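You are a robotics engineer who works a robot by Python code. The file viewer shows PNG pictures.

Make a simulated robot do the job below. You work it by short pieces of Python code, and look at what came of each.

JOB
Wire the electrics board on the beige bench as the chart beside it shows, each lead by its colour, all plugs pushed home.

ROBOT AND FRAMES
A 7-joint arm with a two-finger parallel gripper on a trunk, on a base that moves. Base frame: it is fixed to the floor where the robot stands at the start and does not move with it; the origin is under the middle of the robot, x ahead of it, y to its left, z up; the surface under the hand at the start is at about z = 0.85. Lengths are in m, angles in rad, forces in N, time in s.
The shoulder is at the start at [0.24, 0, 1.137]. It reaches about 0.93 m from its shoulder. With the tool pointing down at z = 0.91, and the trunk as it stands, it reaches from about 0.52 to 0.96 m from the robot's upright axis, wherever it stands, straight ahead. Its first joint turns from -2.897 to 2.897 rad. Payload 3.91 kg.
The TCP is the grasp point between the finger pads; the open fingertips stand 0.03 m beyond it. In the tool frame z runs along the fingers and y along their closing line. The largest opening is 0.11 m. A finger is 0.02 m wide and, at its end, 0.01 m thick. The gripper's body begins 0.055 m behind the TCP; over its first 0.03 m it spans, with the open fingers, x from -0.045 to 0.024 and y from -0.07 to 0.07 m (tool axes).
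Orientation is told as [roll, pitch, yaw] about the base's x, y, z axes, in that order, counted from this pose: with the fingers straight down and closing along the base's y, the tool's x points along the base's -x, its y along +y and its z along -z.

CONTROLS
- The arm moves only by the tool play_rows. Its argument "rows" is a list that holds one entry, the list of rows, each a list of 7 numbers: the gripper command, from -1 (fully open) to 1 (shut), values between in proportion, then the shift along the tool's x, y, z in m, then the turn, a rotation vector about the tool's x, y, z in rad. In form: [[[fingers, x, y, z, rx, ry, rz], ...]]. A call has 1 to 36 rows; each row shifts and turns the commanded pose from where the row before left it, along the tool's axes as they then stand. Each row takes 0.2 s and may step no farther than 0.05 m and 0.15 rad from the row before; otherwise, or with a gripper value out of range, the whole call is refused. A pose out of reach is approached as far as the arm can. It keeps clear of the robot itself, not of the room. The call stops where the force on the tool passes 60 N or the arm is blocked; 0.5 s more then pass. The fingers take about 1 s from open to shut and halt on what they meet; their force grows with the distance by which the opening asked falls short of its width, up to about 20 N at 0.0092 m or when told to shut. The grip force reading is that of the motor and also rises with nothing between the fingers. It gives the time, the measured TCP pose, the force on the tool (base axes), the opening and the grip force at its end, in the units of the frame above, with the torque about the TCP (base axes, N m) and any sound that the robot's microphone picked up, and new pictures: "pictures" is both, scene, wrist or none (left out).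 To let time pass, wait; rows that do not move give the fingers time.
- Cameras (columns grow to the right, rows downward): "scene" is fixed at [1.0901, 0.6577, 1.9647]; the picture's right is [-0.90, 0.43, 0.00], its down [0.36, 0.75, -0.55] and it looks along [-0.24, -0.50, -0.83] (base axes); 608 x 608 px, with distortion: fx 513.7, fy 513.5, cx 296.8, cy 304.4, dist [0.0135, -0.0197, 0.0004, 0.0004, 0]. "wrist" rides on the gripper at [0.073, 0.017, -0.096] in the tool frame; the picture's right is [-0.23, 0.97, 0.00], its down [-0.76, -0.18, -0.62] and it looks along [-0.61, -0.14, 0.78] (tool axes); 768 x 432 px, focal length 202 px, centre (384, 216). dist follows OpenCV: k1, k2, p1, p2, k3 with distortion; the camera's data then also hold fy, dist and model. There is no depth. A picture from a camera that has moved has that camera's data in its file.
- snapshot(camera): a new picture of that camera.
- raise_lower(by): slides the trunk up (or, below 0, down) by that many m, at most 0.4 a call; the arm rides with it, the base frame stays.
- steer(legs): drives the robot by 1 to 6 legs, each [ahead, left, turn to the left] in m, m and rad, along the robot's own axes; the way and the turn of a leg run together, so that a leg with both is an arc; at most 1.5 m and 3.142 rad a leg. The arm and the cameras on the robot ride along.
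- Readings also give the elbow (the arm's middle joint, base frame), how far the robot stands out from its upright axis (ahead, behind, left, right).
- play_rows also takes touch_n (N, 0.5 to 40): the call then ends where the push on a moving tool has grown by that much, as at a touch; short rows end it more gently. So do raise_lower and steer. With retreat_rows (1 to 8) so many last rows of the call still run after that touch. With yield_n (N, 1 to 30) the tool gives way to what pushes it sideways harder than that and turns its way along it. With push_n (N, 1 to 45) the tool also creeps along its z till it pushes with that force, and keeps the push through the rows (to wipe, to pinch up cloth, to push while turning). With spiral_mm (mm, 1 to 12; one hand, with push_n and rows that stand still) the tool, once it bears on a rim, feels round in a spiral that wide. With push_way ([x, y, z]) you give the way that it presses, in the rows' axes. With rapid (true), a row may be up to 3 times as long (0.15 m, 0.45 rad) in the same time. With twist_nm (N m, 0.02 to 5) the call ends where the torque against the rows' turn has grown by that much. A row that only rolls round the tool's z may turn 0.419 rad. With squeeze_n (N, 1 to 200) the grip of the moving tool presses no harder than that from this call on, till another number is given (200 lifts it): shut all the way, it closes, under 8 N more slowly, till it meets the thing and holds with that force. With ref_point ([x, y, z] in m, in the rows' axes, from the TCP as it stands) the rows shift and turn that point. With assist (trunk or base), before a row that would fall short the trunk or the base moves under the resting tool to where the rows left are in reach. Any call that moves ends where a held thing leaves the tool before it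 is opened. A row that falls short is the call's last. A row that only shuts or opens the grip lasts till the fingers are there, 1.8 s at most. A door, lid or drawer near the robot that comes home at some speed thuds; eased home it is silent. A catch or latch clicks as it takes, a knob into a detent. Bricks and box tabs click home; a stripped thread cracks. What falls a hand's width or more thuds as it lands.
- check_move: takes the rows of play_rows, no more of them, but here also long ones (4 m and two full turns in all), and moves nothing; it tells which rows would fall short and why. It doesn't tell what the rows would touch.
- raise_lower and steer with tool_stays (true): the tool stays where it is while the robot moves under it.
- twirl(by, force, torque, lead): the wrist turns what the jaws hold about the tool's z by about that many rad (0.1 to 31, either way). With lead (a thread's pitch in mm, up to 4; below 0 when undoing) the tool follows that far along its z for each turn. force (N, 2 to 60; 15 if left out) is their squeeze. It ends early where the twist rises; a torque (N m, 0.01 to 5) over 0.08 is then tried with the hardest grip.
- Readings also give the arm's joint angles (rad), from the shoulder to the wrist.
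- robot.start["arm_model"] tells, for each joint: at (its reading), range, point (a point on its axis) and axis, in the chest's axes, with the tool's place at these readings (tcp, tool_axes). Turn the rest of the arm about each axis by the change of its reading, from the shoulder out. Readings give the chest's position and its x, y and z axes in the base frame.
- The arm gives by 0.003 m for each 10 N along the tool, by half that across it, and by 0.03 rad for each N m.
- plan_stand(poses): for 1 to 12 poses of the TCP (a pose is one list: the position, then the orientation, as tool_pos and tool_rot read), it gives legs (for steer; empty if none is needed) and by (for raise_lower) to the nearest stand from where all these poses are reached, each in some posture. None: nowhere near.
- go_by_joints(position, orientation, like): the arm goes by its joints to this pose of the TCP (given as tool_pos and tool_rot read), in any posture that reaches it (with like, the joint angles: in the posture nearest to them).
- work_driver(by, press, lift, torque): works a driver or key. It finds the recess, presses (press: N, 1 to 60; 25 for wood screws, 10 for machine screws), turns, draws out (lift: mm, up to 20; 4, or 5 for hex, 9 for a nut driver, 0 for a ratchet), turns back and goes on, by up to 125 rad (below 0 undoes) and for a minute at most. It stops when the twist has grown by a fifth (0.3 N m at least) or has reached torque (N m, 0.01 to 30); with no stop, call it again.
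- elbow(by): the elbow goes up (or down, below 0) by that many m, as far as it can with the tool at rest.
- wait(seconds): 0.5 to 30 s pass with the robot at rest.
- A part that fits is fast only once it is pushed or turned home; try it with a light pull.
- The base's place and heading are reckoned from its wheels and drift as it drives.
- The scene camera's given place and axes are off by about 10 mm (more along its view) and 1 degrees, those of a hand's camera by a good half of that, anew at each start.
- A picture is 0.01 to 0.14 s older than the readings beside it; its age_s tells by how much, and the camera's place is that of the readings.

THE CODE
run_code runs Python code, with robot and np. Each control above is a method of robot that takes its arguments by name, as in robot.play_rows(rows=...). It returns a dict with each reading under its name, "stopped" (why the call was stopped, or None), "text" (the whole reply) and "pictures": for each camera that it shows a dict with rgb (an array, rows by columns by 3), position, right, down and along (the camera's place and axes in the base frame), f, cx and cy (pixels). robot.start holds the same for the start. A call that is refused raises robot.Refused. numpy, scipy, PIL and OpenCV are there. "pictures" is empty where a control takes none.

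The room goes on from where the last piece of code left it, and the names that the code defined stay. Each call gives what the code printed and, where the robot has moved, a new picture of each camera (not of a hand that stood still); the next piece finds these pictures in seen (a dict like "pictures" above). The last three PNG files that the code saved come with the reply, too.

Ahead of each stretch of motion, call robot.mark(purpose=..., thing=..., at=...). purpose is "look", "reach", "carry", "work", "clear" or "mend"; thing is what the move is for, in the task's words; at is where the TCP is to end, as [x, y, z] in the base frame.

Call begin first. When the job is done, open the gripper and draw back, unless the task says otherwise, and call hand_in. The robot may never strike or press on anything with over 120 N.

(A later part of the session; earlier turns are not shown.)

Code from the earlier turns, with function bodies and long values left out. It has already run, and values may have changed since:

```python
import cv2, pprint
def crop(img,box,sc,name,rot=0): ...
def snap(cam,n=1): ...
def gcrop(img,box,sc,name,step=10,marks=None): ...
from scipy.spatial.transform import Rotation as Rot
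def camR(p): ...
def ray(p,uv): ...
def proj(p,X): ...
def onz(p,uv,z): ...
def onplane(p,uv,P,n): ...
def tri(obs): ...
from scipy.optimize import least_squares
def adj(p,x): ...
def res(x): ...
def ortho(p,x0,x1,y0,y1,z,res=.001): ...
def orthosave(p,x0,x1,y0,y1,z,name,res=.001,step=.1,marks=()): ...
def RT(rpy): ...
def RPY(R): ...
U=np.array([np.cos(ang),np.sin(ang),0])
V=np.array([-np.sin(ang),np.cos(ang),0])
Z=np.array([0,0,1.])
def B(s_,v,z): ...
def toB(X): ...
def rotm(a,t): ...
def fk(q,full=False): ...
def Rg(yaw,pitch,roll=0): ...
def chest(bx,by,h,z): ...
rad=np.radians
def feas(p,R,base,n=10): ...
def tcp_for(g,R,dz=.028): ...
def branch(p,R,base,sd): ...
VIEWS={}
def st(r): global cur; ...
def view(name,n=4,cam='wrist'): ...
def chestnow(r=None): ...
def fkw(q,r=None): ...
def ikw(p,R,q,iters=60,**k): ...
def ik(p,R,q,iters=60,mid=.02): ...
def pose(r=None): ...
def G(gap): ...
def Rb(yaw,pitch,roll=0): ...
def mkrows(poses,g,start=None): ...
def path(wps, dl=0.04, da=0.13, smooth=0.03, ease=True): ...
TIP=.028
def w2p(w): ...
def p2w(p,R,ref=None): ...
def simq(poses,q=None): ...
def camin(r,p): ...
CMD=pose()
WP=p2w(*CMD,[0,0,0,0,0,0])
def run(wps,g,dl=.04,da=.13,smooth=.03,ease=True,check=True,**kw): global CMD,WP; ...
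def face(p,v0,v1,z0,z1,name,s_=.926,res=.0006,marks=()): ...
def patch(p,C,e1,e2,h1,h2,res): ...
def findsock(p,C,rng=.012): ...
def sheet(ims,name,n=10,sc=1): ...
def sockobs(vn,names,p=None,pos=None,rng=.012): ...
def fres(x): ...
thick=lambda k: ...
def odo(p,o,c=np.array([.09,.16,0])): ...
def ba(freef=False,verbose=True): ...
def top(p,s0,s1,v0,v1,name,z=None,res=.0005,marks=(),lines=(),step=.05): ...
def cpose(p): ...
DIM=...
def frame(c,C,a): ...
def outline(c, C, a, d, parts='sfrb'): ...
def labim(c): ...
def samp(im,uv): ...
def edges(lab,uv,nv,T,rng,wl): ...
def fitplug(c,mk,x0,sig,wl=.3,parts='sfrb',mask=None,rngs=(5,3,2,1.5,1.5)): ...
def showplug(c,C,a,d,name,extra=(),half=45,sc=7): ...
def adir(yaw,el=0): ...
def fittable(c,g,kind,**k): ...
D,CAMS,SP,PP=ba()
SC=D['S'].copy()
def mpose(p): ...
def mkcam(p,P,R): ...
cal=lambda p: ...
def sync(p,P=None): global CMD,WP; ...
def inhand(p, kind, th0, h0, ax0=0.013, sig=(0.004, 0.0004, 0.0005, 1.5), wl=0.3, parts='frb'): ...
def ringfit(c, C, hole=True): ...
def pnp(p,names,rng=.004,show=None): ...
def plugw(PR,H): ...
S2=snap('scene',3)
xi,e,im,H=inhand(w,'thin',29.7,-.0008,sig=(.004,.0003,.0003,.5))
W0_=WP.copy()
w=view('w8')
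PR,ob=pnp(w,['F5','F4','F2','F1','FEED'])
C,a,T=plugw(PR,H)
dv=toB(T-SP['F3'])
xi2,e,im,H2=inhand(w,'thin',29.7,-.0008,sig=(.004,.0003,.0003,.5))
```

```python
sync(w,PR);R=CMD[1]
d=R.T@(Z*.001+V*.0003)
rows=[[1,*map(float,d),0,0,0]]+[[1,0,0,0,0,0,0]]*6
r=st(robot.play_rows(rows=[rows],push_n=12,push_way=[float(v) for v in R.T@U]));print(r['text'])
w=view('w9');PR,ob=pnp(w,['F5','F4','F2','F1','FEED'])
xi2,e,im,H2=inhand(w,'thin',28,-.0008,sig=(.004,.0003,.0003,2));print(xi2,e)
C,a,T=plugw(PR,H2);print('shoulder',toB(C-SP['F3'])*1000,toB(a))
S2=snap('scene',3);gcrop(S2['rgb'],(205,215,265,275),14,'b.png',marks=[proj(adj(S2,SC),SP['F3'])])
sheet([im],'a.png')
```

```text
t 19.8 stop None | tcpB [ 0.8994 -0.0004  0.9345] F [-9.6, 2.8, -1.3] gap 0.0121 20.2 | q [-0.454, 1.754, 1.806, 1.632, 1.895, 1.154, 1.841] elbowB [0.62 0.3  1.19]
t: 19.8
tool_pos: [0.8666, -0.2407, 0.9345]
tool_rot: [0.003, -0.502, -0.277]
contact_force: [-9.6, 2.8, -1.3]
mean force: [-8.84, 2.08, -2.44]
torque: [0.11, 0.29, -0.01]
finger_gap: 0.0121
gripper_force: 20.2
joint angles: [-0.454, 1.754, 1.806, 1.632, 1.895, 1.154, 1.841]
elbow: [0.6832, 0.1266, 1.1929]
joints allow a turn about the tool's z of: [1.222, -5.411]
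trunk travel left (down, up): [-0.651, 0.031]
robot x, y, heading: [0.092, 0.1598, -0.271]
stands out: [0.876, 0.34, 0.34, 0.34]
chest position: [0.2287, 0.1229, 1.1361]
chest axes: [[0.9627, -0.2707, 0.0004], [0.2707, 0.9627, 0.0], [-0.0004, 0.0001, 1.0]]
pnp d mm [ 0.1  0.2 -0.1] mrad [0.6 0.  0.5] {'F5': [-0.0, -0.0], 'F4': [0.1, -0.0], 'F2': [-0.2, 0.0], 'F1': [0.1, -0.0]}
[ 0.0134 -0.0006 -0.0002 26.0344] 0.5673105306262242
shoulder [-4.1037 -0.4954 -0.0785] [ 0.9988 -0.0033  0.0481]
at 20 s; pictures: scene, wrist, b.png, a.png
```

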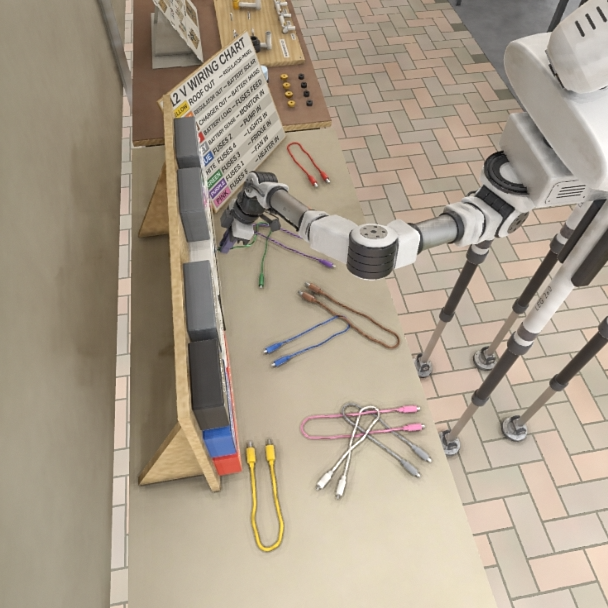

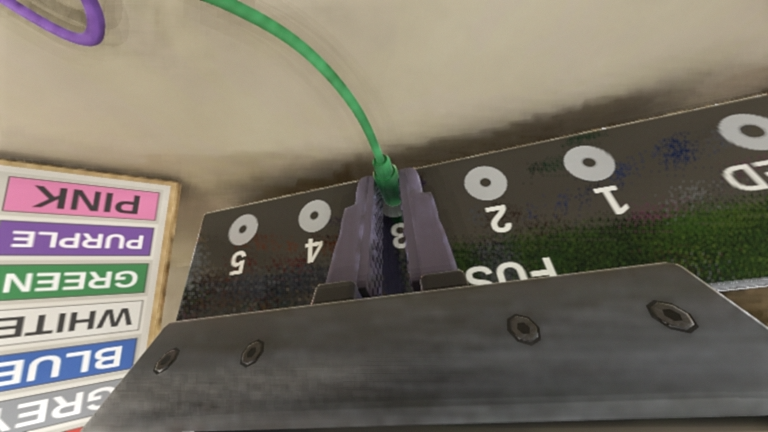

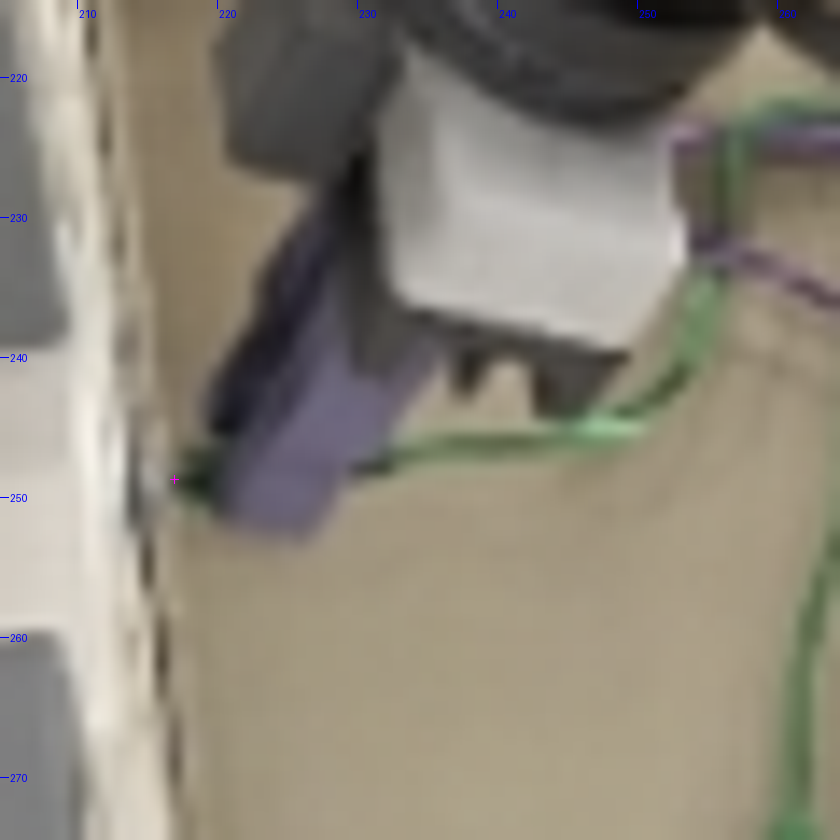

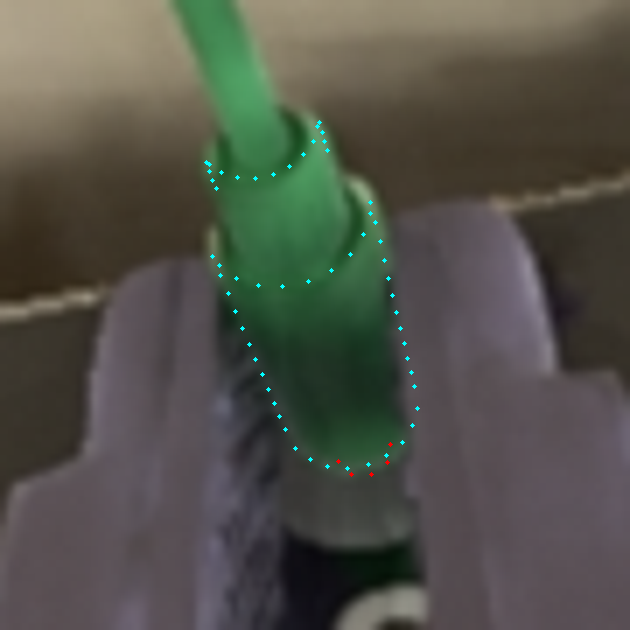

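```python
R=pose()[1]
r=st(robot.play_rows(rows=[[[1,0,0,0,0,0,0]]*7],push_n=20,push_way=[float(v) for v in R.T@U]));print(r['text'])
w=view('w10');PR,ob=pnp(w,['F5','F4','F2','F1','FEED'])
xi2,e,im,H2=inhand(w,'thin',28,-.0008,sig=(.004,.0003,.0003,2));print(xi2,e)
C,a,T=plugw(PR,H2);print('shoulder',toB(C-SP['F3'])*1000,toB(a))
sheet([im],'a.png')
```

```text
t 21.4 stop None | tcpB [ 0.9038 -0.0012  0.9343] F [-18.6, 7.2, -0.4] gap 0.0121 19.5 | q [-0.443, 1.751, 1.806, 1.602, 1.876, 1.155, 1.868] elbowB [0.62 0.3  1.19]
t: 21.4
tool_pos: [0.8706, -0.2427, 0.9343]
tool_rot: [0.004, -0.491, -0.277]
contact_force: [-18.6, 7.2, -0.4]
mean force: [-13.83, 4.24, -1.05]
torque: [0.2, 0.55, 0.06]
finger_gap: 0.0121
gripper_force: 19.5
joint angles: [-0.443, 1.751, 1.806, 1.602, 1.876, 1.155, 1.868]
elbow: [0.6804, 0.1175, 1.1918]
joints allow a turn about the tool's z of: [1.222, -5.411]
trunk travel left (down, up): [-0.651, 0.031]
robot x, y, heading: [0.0919, 0.1599, -0.271]
stands out: [0.88, 0.34, 0.34, 0.34]
chest position: [0.2282, 0.1235, 1.136]
chest axes: [[0.9627, -0.2707, 0.0012], [0.2707, 0.9627, -0.0001], [-0.0012, 0.0005, 1.0]]
heard: snap
pnp d mm [0.1 1.1 0.2] mrad [1.1 0.  0.8] {'F5': [0.0, -0.0], 'F4': [0.0, -0.0], 'F2': [-0.1, 0.0], 'F1': [0.1, 0.0]}
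[ 0.0131 -0.0008 -0.0002 24.0825] 0.5154371649439732
shoulder [-0.0637 -0.4011  0.504 ] [ 0.9975 -0.0038  0.0704]
at 21 s; pictures: scene, wrist, a.png
```

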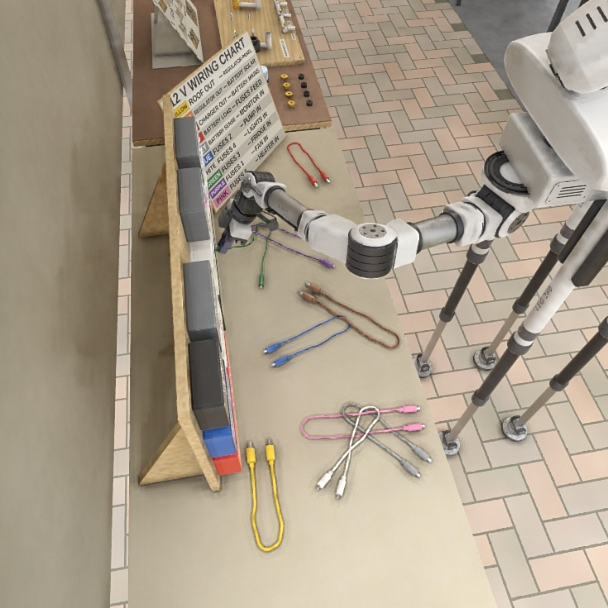

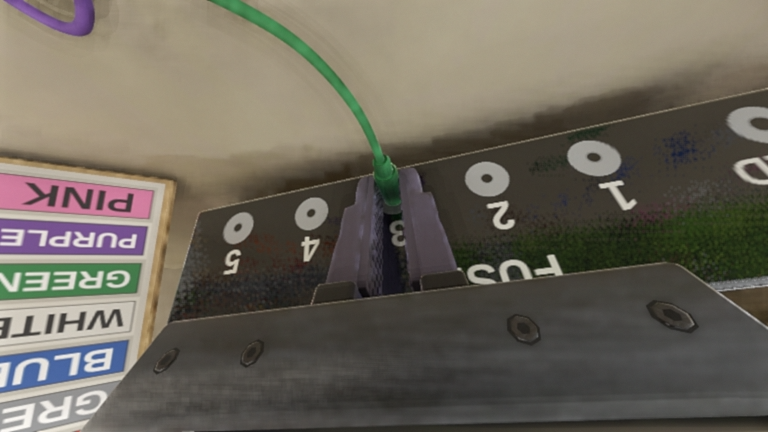

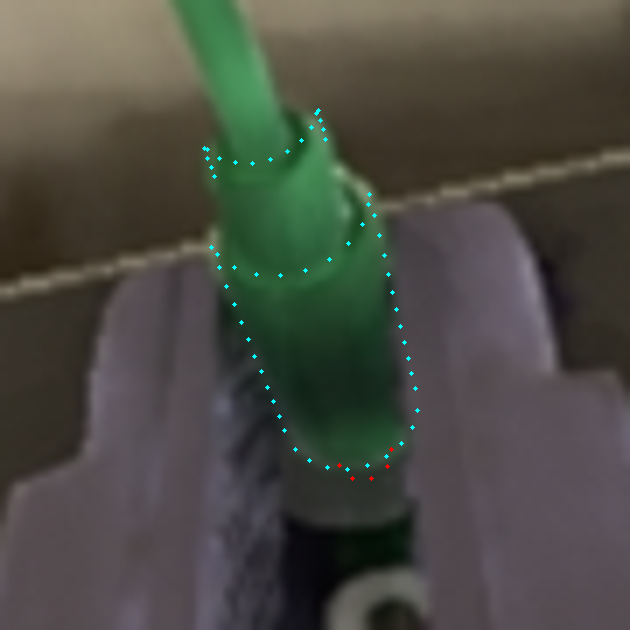

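```python
R=pose()[1]
r=st(robot.play_rows(rows=[[[1,0,0,0,0,0,0]]*7],push_n=3,push_way=[float(v) for v in R.T@-U]));print(r['text'])
w=view('w11');PR,ob=pnp(w,['F5','F4','F2','F1','FEED'])
xi2,e,im,H2=inhand(w,'thin',27,-.0008,sig=(.004,.0003,.0003,2));print(xi2,e)
C,a,T=plugw(PR,H2);print('shoulder',toB(C-SP['F3'])*1000,toB(a))
S2=snap('scene',4);top(adj(S2,SC),.6,.96,-.25,.2,'a.png',res=.0004)
```

```text
t 23.0 stop None | tcpB [0.9016 0.0003 0.934 ] F [2.2, -2.8, -2.0] gap 0.0121 20.1 | q [-0.456, 1.756, 1.81, 1.634, 1.911, 1.143, 1.834] elbowB [0.62 0.3  1.19]
t: 23.0
tool_pos: [0.8689, -0.2407, 0.934]
tool_rot: [0.001, -0.516, -0.277]
contact_force: [2.2, -2.8, -2.0]
mean force: [1.28, -2.79, -2.29]
torque: [-0.06, 0.0, -0.09]
finger_gap: 0.0121
gripper_force: 20.1
joint angles: [-0.456, 1.756, 1.81, 1.634, 1.911, 1.143, 1.834]
elbow: [0.6807, 0.1258, 1.1932]
joints allow a turn about the tool's z of: [1.222, -5.411]
trunk travel left (down, up): [-0.651, 0.031]
robot x, y, heading: [0.092, 0.1598, -0.271]
stands out: [0.879, 0.34, 0.34, 0.34]
chest position: [0.2282, 0.123, 1.1368]
chest axes: [[0.9627, -0.2707, -0.0003], [0.2707, 0.9627, 0.0002], [0.0002, -0.0003, 1.0]]
pnp d mm [0.3 0.3 0.5] mrad [ 0.4 -0.1  0.9] {'F5': [0.0, -0.0], 'F4': [0.1, -0.0], 'F2': [-0.1, 0.0], 'F1': [0.1, -0.0]}
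[ 0.0136 -0.0007 -0.0003 26.9091] 0.5382920573925345
shoulder [-0.7759 -0.3624 -0.0763] [ 0.9989 -0.0045  0.0463]
at 23 s; pictures: scene, wrist, a.png
```

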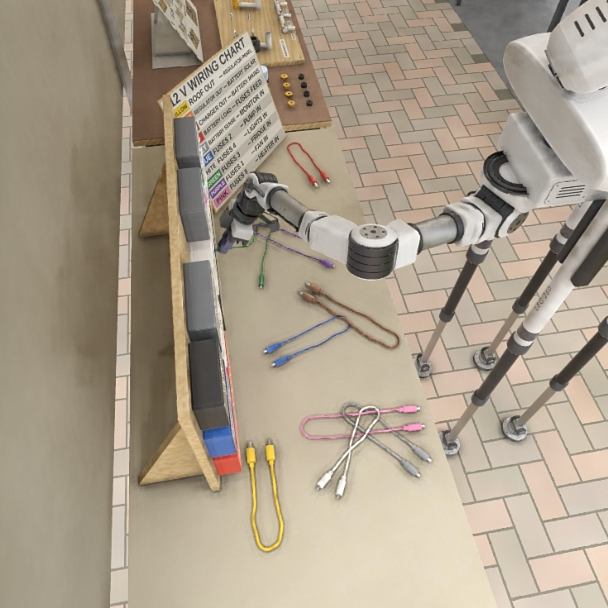

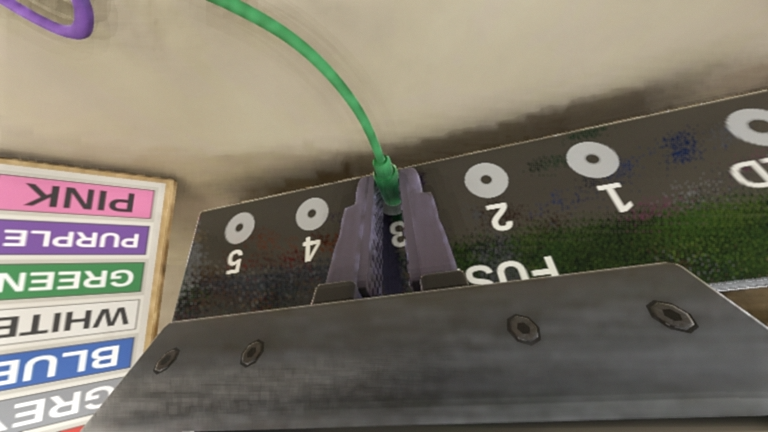

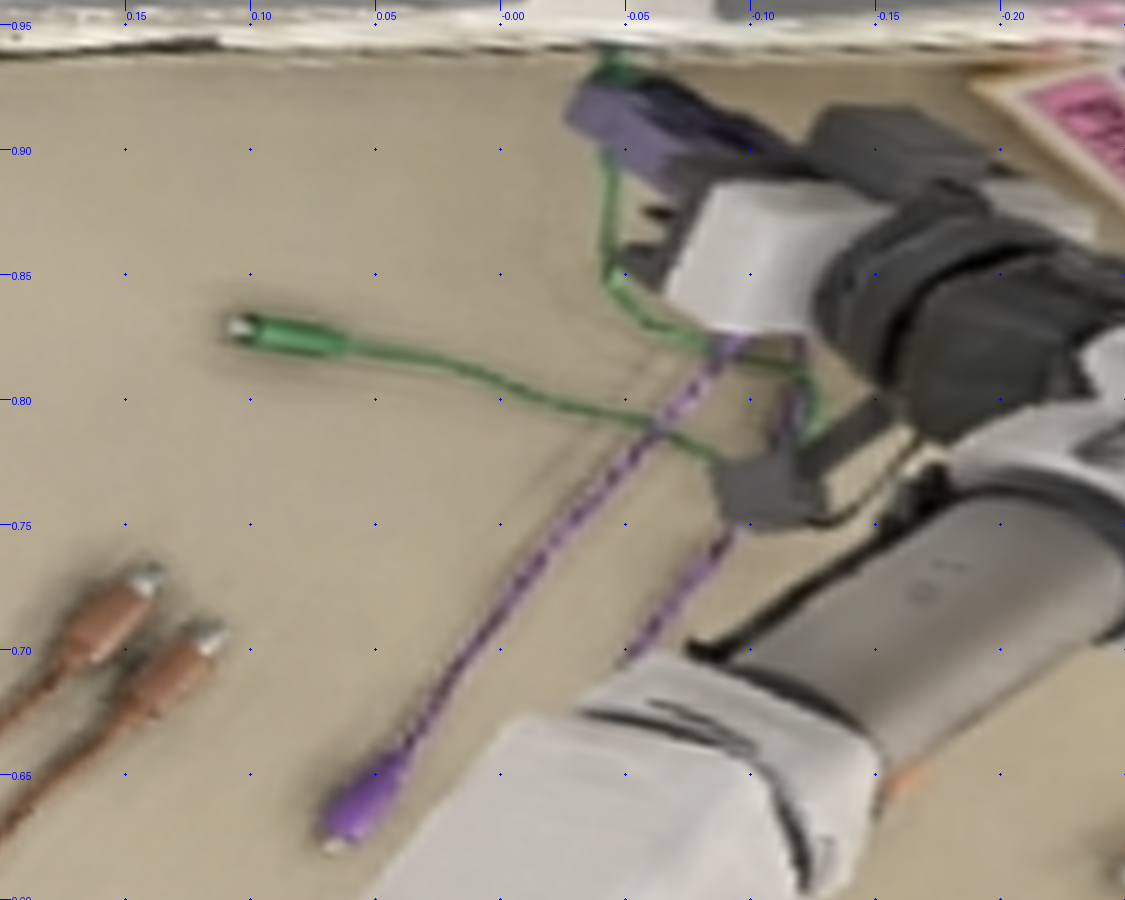

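```python
ZT=.8500
def release(wps,gap,up=.03,**k):
    global CMD,WP
    CMD=pose();WP=p2w(*CMD,WP)
    back=WP.copy();back[:3]+=toB(-CMD[1][:,2]*up-U*.008)
    ps=path([WP,back]+[list(x) for x in wps],k.get('dl',.04),k.get('da',.13),k.get('smooth',.02))
    rows=[[G(.028),0,0,0,0,0,0]]+mkrows(ps,[G(.028)]*2+[G(gap)]*len(ps))
    t=robot.check_move(rows=[rows[:36]])['text']
    if not t.startswith('every'):print('CHECK',t);return
    for i in range(0,len(rows),36):
        r=st(robot.play_rows(rows=[rows[i:i+36]]))
        if r['stopped']:print(r['text']);CMD=pose();WP=p2w(*CMD,wps[-1]);return r
    CMD=ps[-1];WP=np.array(wps[-1],float);P,R=pose();print('err mm',(toB(P-CMD[0])*1000).round(1))
    if 'heard' in r:print('heard',r['heard'])
    return r
def hover(g,pitch=30,roll=0,h=.045):
    p=toB(B(g[0],g[1],0)-adir(g[2])*.017);return [p[0],p[1],ZT+h,g[2],pitch,roll]
g=(.8275,.100,84)
robot.mark(purpose='reach',thing='green lead',at=list(w2p(hover(g,h=.007))[0]))
r=release([[.845,.04,.945,45,30,0],hover(g)],.028)
w=view('w12');x,e,im=fittable(cal(w),g,'thin');print(x,e);sheet([im],'a.png')
```

```text
t 26.8 stop None | tcpB [0.8221 0.0686 0.9201] F [-0.3, 0.6, 0.3] gap 0.0283 0.0 | q [-0.346, 1.749, 1.862, 1.529, 1.635, 1.747, 0.52] elbowB [0.63 0.26 1.19]
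err mm [-2.2 -0.6  0.9]
[ 0.8267  0.1001 80.199 ] 0.29079587180988176
at 27 s; pictures: scene, wrist, a.png
```

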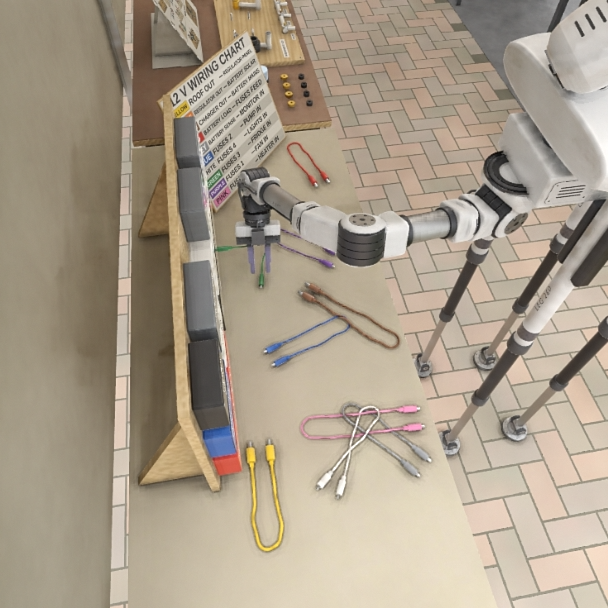

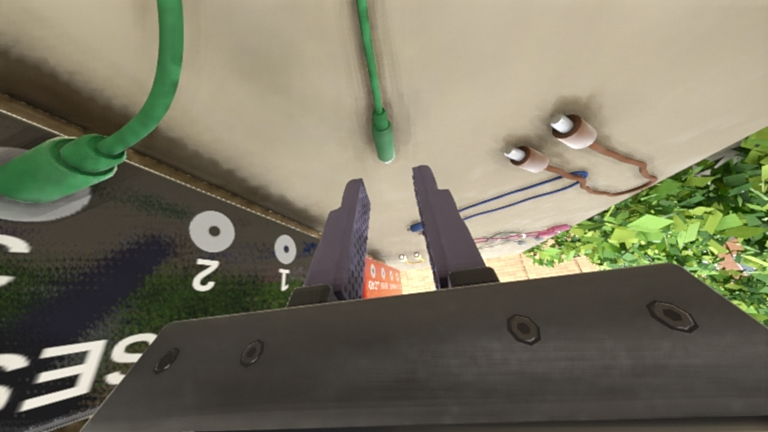

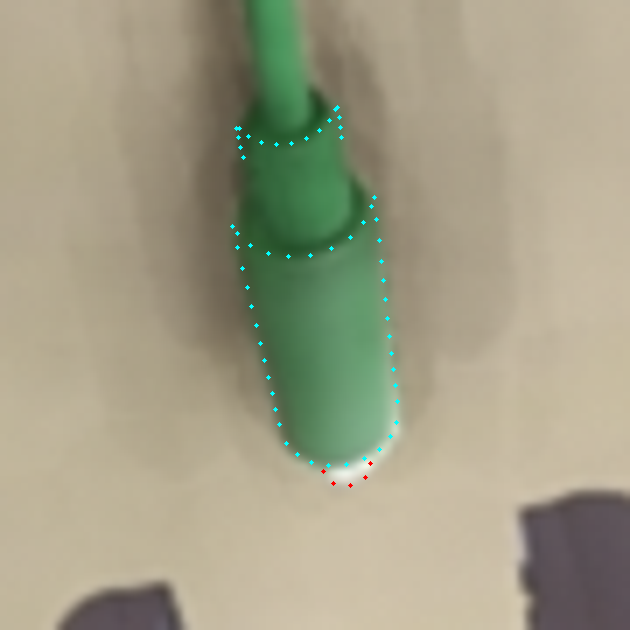

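```python
def grasp(w,x,kind,gap,pitch=30,roll=0,back=.013,wl=.3):
    global CMD,WP,H,XI,TH
    sync(w);gp=toB(B(x[0],x[1],0)-adir(x[2])*back)
    yaw=x[2]+360*round((WP[3]-x[2])/360)
    ht=.002*np.cos(rad(pitch))+.0095*np.sin(rad(pitch))+(gap/2+.009)*abs(np.sin(rad(roll)))*np.cos(rad(pitch))
    off=np.tan(rad(roll))*(ht-DIM[kind]['r'])*toB(adir(yaw-90));gp=gp+off
    at=lambda h:[gp[0],gp[1],ZT+h,yaw,pitch,roll]
    ps=path([WP,at(ht+.018),at(ht+.0045)],.005,.03,.004,False)+path([at(ht+.0045),at(ht-.005)],.001,.1,0,False)
    r=st(robot.play_rows(rows=[mkrows(ps,G(gap))],touch_n=2.5))
    z=p2w(*pose(),WP)[2]-ZT;print('tip height',round(z,4),'expected',round(ht,4))
    if abs(z-ht)>.0035:print('ODD HEIGHT',r['text']);CMD=pose();WP=p2w(*CMD,WP);return None
    r=st(robot.play_rows(rows=[[[1,0,0,0,0,0,0]]]))
    w=view('g%d'%len(VIEWS));sync(w);TH=WP[4]
    XI,e,im,H=inhand(w,kind,TH,DIM[kind]['r']-ht-.0003,back,sig=(.004,.0003,.0003,.3),wl=wl);print('inhand',XI,round(e,2),'WP',WP)
    sheet([im],'a.png');return w
w=grasp(w,x,'thin',.028)
S2=snap('scene',4);top(adj(S2,SC),.55,.96,-.3,.2,'b.png',res=.0005)
```

```text
t 30.4 stop stopped in row 16: the force on the tool changed by as much as was asked; the commanded pose now lies on the row's line, as far along as the tool got | tcpB [0.8222 0.0733 0.8802] F [0.7, -0.1, -0.1] gap 0.0283 0.4 | q [-0.356, 1.696, 1.902, 1.555, 1.716, 1.691, 0.553] elbowB [0.64 0.27 1.17]
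tip height 0.006 expected 0.0065
t 31.2 stop None | tcpB [0.8222 0.0734 0.8802] F [-0.2, -0.2, -0.2] gap 0.0126 20.4 | q [-0.356, 1.696, 1.902, 1.555, 1.716, 1.691, 0.553] elbowB [0.64 0.27 1.17]
inhand [ 0.0135 -0.0001 -0.0003 28.8138] 0.43 WP [ 0.825   0.0873  0.856  80.1362 30.1085 -0.0022]
at 31 s; pictures: scene, wrist, a.png, b.png
```

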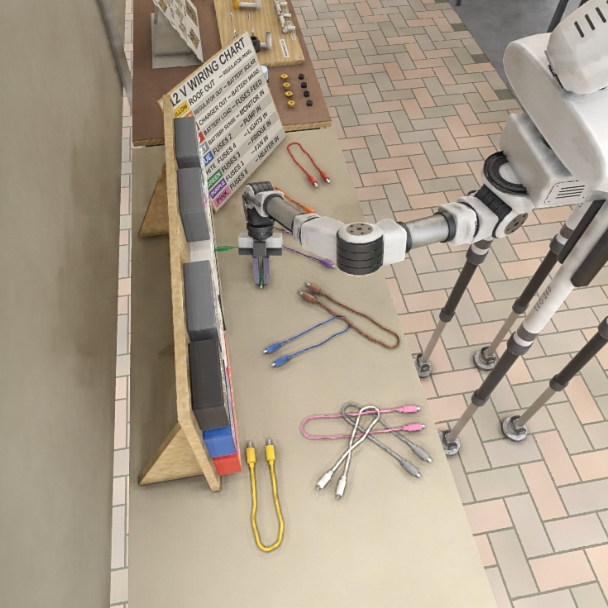

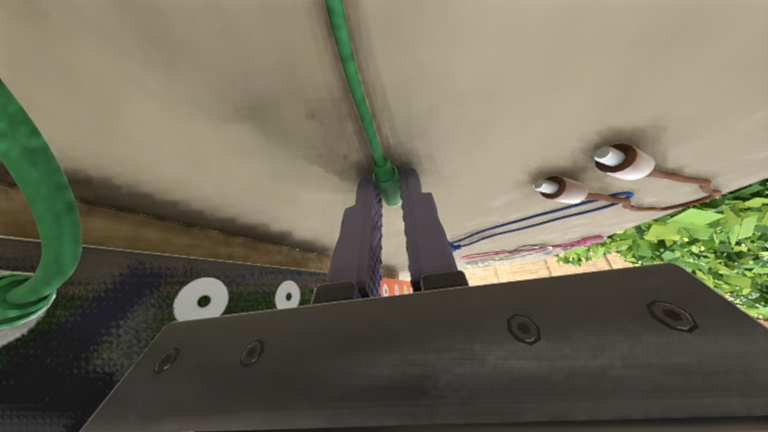

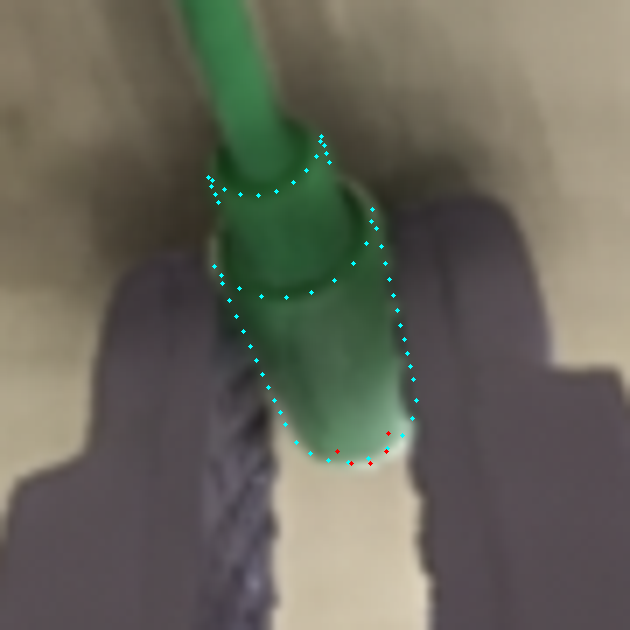

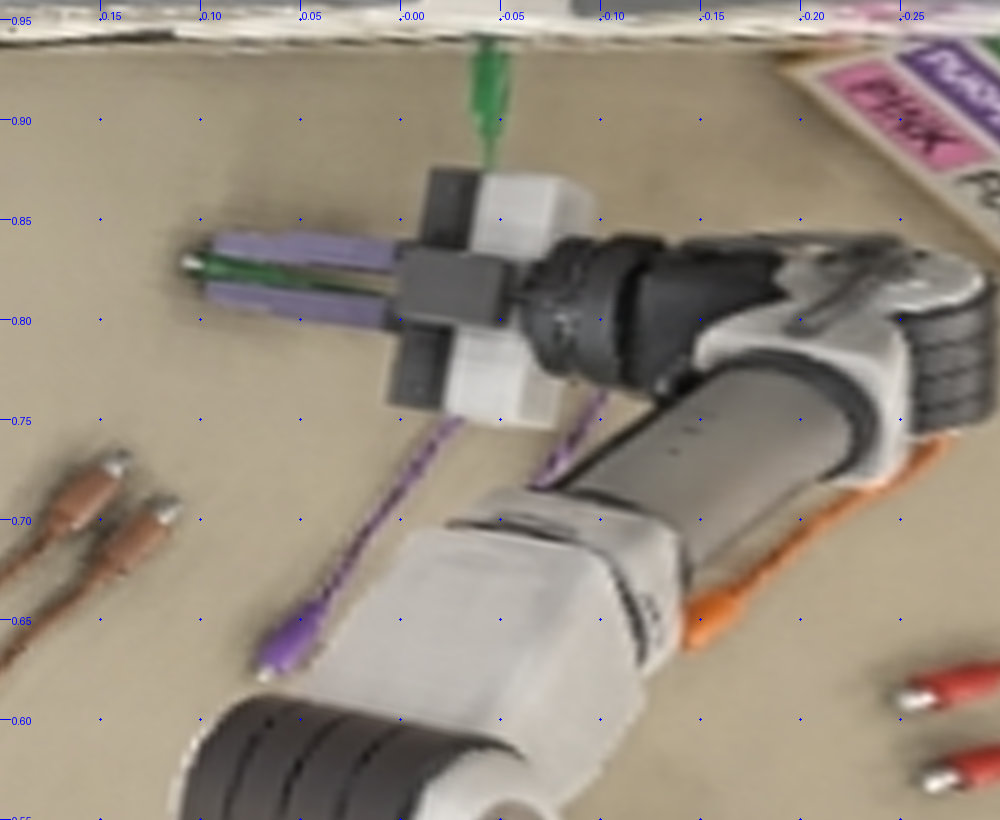

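```python
USED={'F3'}
def near(k,n=7,ex=()):
    c=[j for j in SP if j!=k and j not in USED and j not in ex];return sorted(c,key=lambda j:np.linalg.norm(SP[j]-SP[k]))[:n]
def prepose(k,gap=.010,roll=0):
    R=Rb(0,TH,roll);tip=H[0]+H[1]*H[2]['Lp'];P=SP[k]-U*gap-R@tip
    return list(toB(P+R[:,2]*TIP))+[0,TH,roll]
def look(k,kind,wl=.3,refit=True,ex=(),save=True):
    global PR,H,XI2,DV
    w=view('i%d'%len(VIEWS));PR,ob=pnp(w,near(k,ex=ex),show='b.png' if save else None)
    XI2,e,im,H2=inhand(w,kind,XI[3],XI[1],XI[0],sig=(.003,.0002,.0003,2),wl=wl)
    if refit:H=H2
    C,a,T=plugw(PR,H);DV=toB(T-SP[k]);c=mkcam(w,*PR)
    print('inhand change',((XI2-XI)*[1000,1000,1000,1]).round(1),round(e,2),'| tip-socket mm',(DV*1000).round(1),'shoulder',(toB(C-SP[k])*1000).round(1),'axis',toB(a))
    if save:sheet([im,showplug(c,C,a,H[2],None,extra=[proj(c,SP[k])])],'a.png')
    sync(w,PR);return w
k='FRIDGE';pre=prepose(k)
robot.mark(purpose='carry',thing='green lead',at=list(w2p(pre)[0]))
r=run([[.82,.075,.92,74,TH,0],[.81,-.05,1.01,25,TH,0],[.85,pre[1],pre[2],0,TH,0],pre],1,dl=.03,da=.12,smooth=.02)
w=look(k,'thin')
```

```text
t 35.0 stop None | tcpB [ 0.8852 -0.1095  1.0627] F [-0.8, 0.4, -0.5] gap 0.0126 19.9 | q [-0.218, 1.887, 1.649, 1.464, 1.752, 1.367, 1.85] elbowB [0.63 0.22 1.25]
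err mm [ 0.9 -0.  -0.2] mrad [ 2.  1. -0.]
pnp d mm [ 0.3  0.8 -0.5] mrad [2.  0.9 0.9] {'F5': [2.5, -0.2], 'F4': [-0.2, 0.1], 'LIGHTS': [-0.0, 0.1], 'F2': [-0.2, 0.0], 'F1': [0.1, -0.1]}
inhand change [ 0.8  0.1  0.  -1.6] 0.57 | tip-socket mm [-8.   0.8 -0.4] shoulder [-17.    0.8  -0.9] axis [ 0.9988 -0.0003  0.0485]
at 35 s; pictures: scene, wrist, b.png, a.png
```

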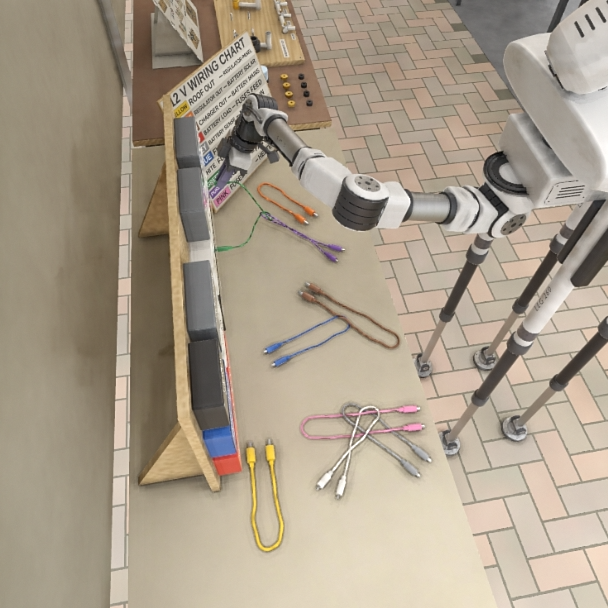

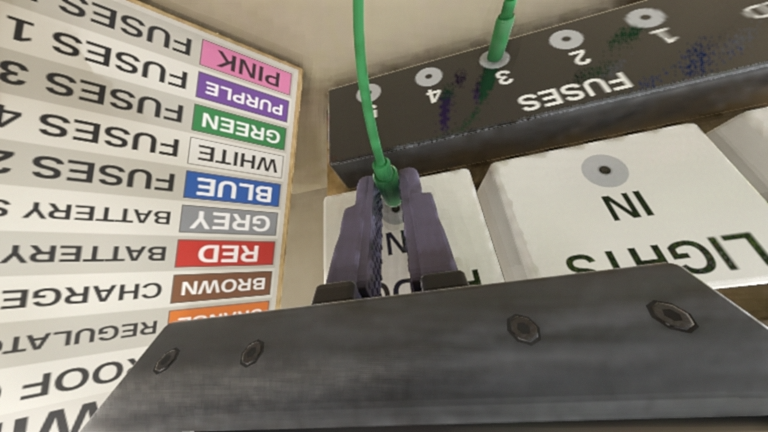

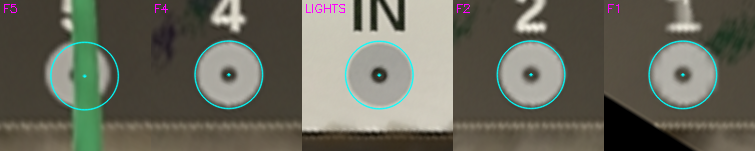

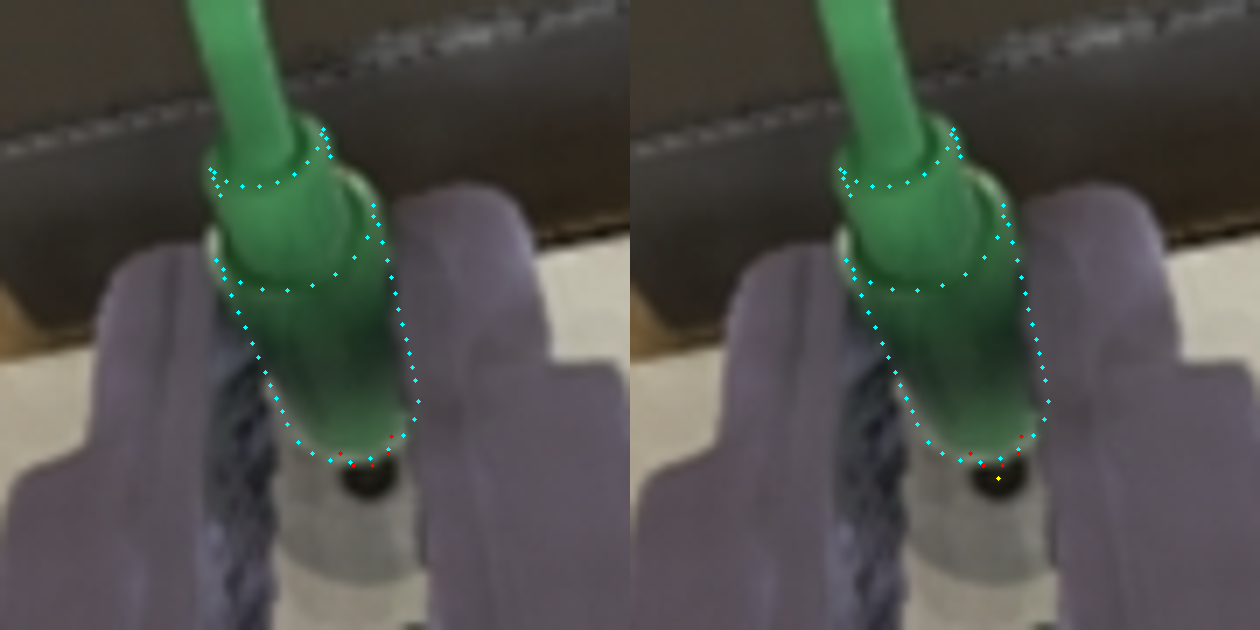

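```python
def heard(r):return r.get('heard')
def feed(k,dz=0.,dvv=0.,tn=3):
    global CMD,WP
    W_=WP.copy();dv=DV+[0,dvv,dz];Lp=H[2]['Lp']
    a=W_+[max(0,-dv[0]-.003),-dv[1],-dv[2],0,0,0];b=W_+[-dv[0]+Lp+.002,-dv[1],-dv[2],0,0,0]
    ps=path([W_,a],.002,.1,0,False)+path([a,b],.001,.1,0,False)
    robot.mark(purpose='work',thing=THING,at=list(w2p(b)[0]))
    r=st(robot.play_rows(rows=[mkrows(ps,1)],touch_n=tn));return r
def press(F=20,n=10,**k):
    R=pose()[1];r=st(robot.play_rows(rows=[[[1,0,0,0,0,0,0]]*n],push_n=F,push_way=[float(v) for v in R.T@U],**k));print('  press: F',toB(r['contact_force']).round(1),'heard',heard(r),[l for l in r['text'].split('\n') if 'spiral' in l or 'touch' in l]);return r
def tug(F=3,n=7):
    R=pose()[1];r=st(robot.play_rows(rows=[[[1,0,0,0,0,0,0]]*n],push_n=F,push_way=[float(v) for v in R.T@-U]));print('  pull: F',toB(r['contact_force']).round(1),'heard',heard(r));return r
def finish(k,kind,wl=.3,F=20,ex=(),mind=.0012):
    w=look(k,kind,wl,ex=ex)
    if DV[0]<mind:print('NOT IN');return False
    r=press(F);snapd=heard(r);w=look(k,kind,wl,ex=ex)
    sh=toB(plugw(PR,H)[0]-SP[k])[0]
    if not snapd and sh<-.0015:print('NOT HOME');return False
    r=tug();w=look(k,kind,wl,ex=ex);sh=toB(plugw(PR,H)[0]-SP[k])[0]
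    ok=sh>-.0025 and toB(r['contact_force'])[0]>1
    if ok:USED.add(k)
    print(k,'HOLDS' if ok else 'LOOSE?');return ok
THING='green lead'
r=feed(k,dz=-.0004);ok=finish(k,'thin')
```

```text
t 37.4 stop stopped in row 9: the force on the tool changed by as much as was asked; the commanded pose now lies on the row's line, as far along as the tool got | tcpB [ 0.895  -0.1105  1.0641] F [1.6, 1.1, -0.2] gap 0.0126 19.5 | q [-0.202, 1.88, 1.655, 1.422, 1.751, 1.363, 1.874] elbowB [0.63 0.21 1.24]
pnp d mm [ 0.6  0.6 -0.9] mrad [ 1.6  1.  -0.4] {'F5': [2.8, -0.3], 'F4': [-0.2, 0.1], 'LIGHTS': [-0.0, 0.1], 'F2': [-0.0, -0.1]}
inhand change [ 0.7  0.1  0.  -0.5] 0.55 | tip-socket mm [ 1.4 -0.4 -0.2] shoulder [-7.6 -0.4 -0.4] axis [0.9996 0.0002 0.0278]
t 39.5 stop None | tcpB [ 0.9047 -0.1108  1.0639] F [-17.2, 11.0, -1.7] gap 0.0126 21.0 | q [-0.176, 1.869, 1.66, 1.353, 1.731, 1.372, 1.925] elbowB [0.63 0.2  1.24]
  press: F [-19.5   6.   -1.7] heard snap []
pnp d mm [ 0.1  1.2 -0.5] mrad [2.1 1.7 0.5] {'F5': [2.3, -0.0], 'F4': [-0.2, -0.0], 'LIGHTS': [-0.0, 0.1], 'F2': [-0.0, -0.1]}
inhand change [ 0.3  0.   0.  -0.3] 0.55 | tip-socket mm [10.5 -0.2 -0.4] shoulder [ 1.5 -0.2 -0.5] axis [1.     0.002  0.0034]
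t 41.1 stop None | tcpB [ 0.9023 -0.1097  1.0629] F [2.3, 0.3, -1.5] gap 0.0126 20.5 | q [-0.19, 1.876, 1.66, 1.389, 1.751, 1.358, 1.897] elbowB [0.63 0.21 1.24]
  pull: F [ 2.1  0.9 -1.5] heard None
pnp d mm [-0.1  0.9 -1. ] mrad [ 3.6  1.3 -1.3] {'F5': [2.3, -0.9], 'F4': [-0.5, 0.1], 'LIGHTS': [0.0, 0.1]}
inhand change [ 0.6  0.  -0.  -0.7] 0.56 | tip-socket mm [ 9.3 -0.1 -0.4] shoulder [ 0.3 -0.1 -0.7] axis [ 0.9994 -0.0001  0.0342]
FRIDGE HOLDS
at 41 s; pictures: scene, wrist, b.png, a.png
```

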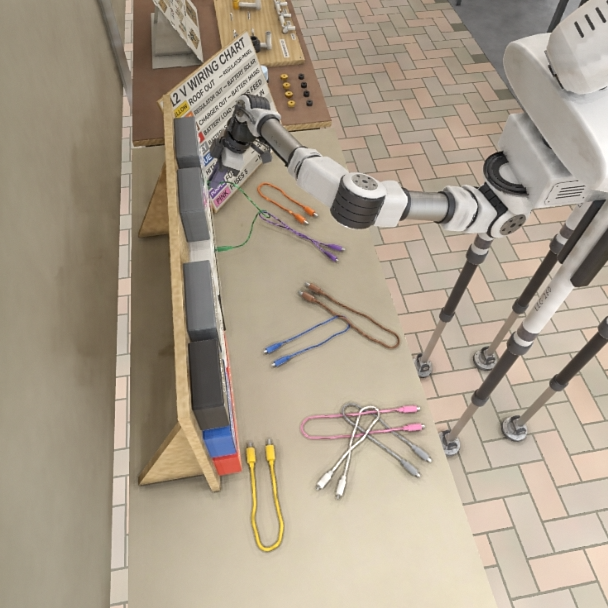

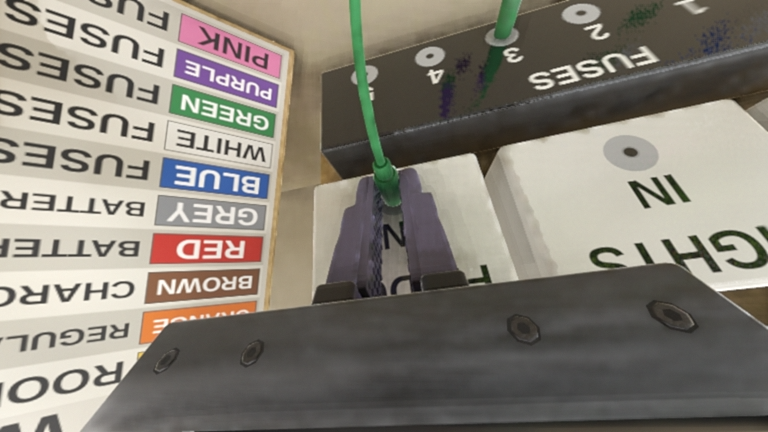

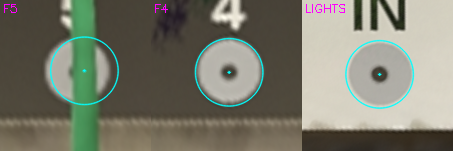

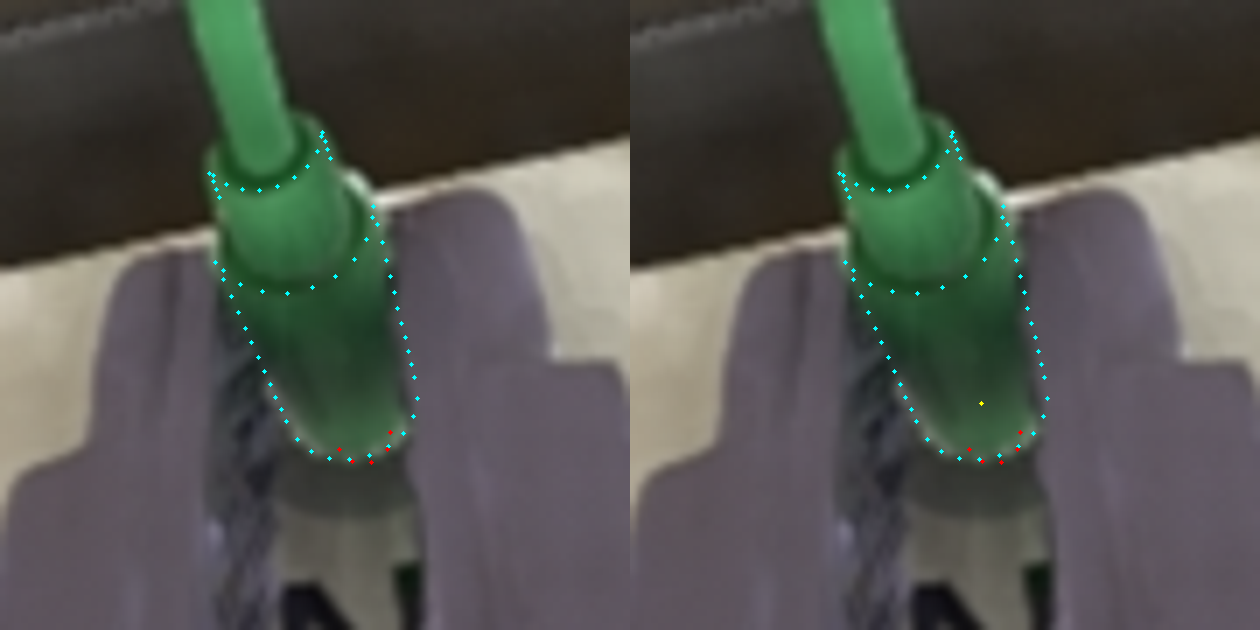

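```python
def scn(): return adj(snap('scene',4),SC)
Sc=scn();top(Sc,.52,.96,-.32,.2,'a.png',res=.0004);gcrop(Sc['rgb'],(235,180,305,250),12,'b.png')
```

```text
at 41 s; pictures: a.png, b.png
```

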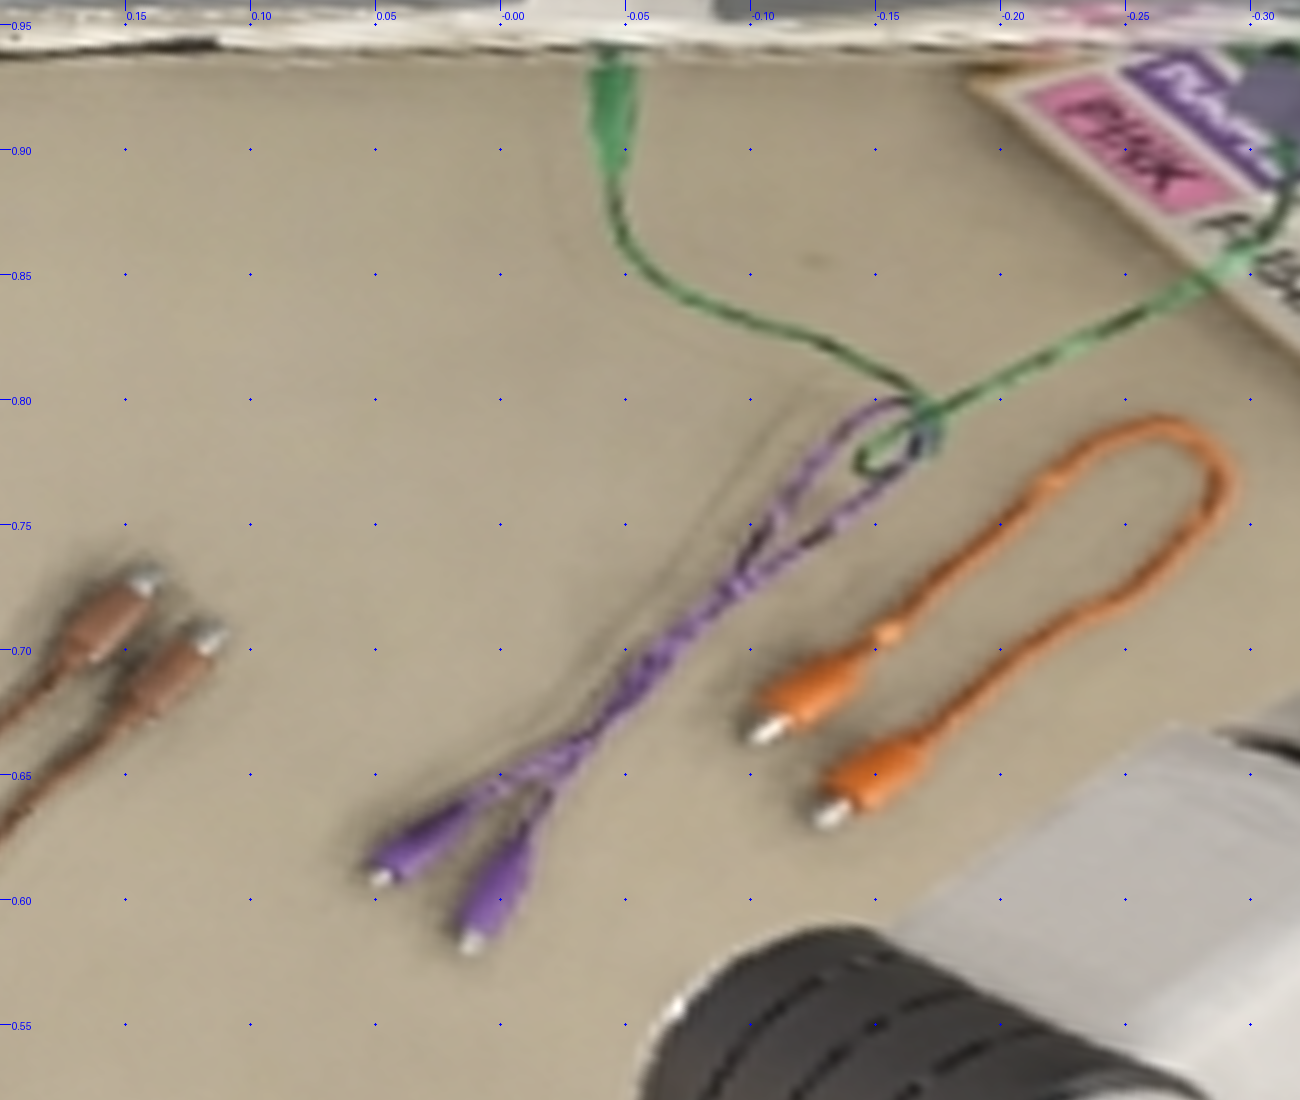

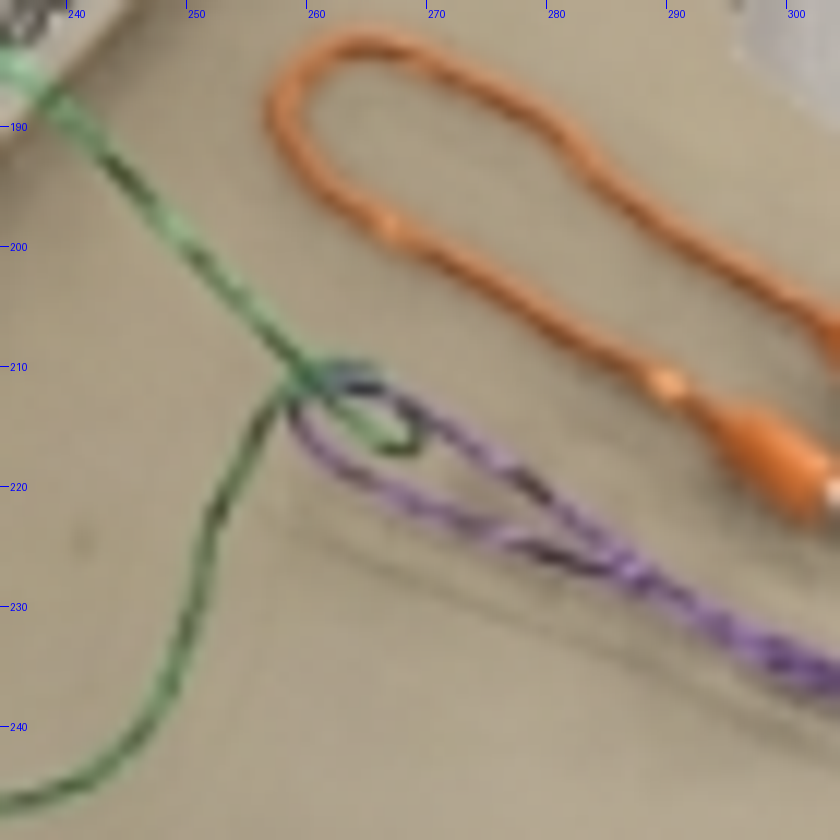

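```python
tg=[.765,-.085,1.045,22,22,0]
robot.mark(purpose='clear',thing='green lead',at=list(w2p(tg)[0]))
r=release([[.85,-.105,1.07,3,28,0],tg],.028)
w=view('w20');c=cal(w)
Sc=scn();top(Sc,.52,.96,-.32,.2,'b.png',res=.0005)
m=proj(c,B(.79,-.13,.88));print(m);gcrop(w['rgb'],(m[0]-90,max(0,m[1]-90),m[0]+150,m[1]+70),6,'a.png')
```

```text
t 43.8 stop None | tcpB [ 0.7533 -0.0911  1.0714] F [0.7, 0.0, -0.4] gap 0.0285 0.1 | q [-0.279, 1.92, 1.527, 1.768, 1.587, 1.658, 1.279] elbowB [0.62 0.24 1.26]
err mm [-1.9 -2.2  0.4]
[330.9819  79.9038]
at 44 s; pictures: scene, wrist, b.png, a.png
```

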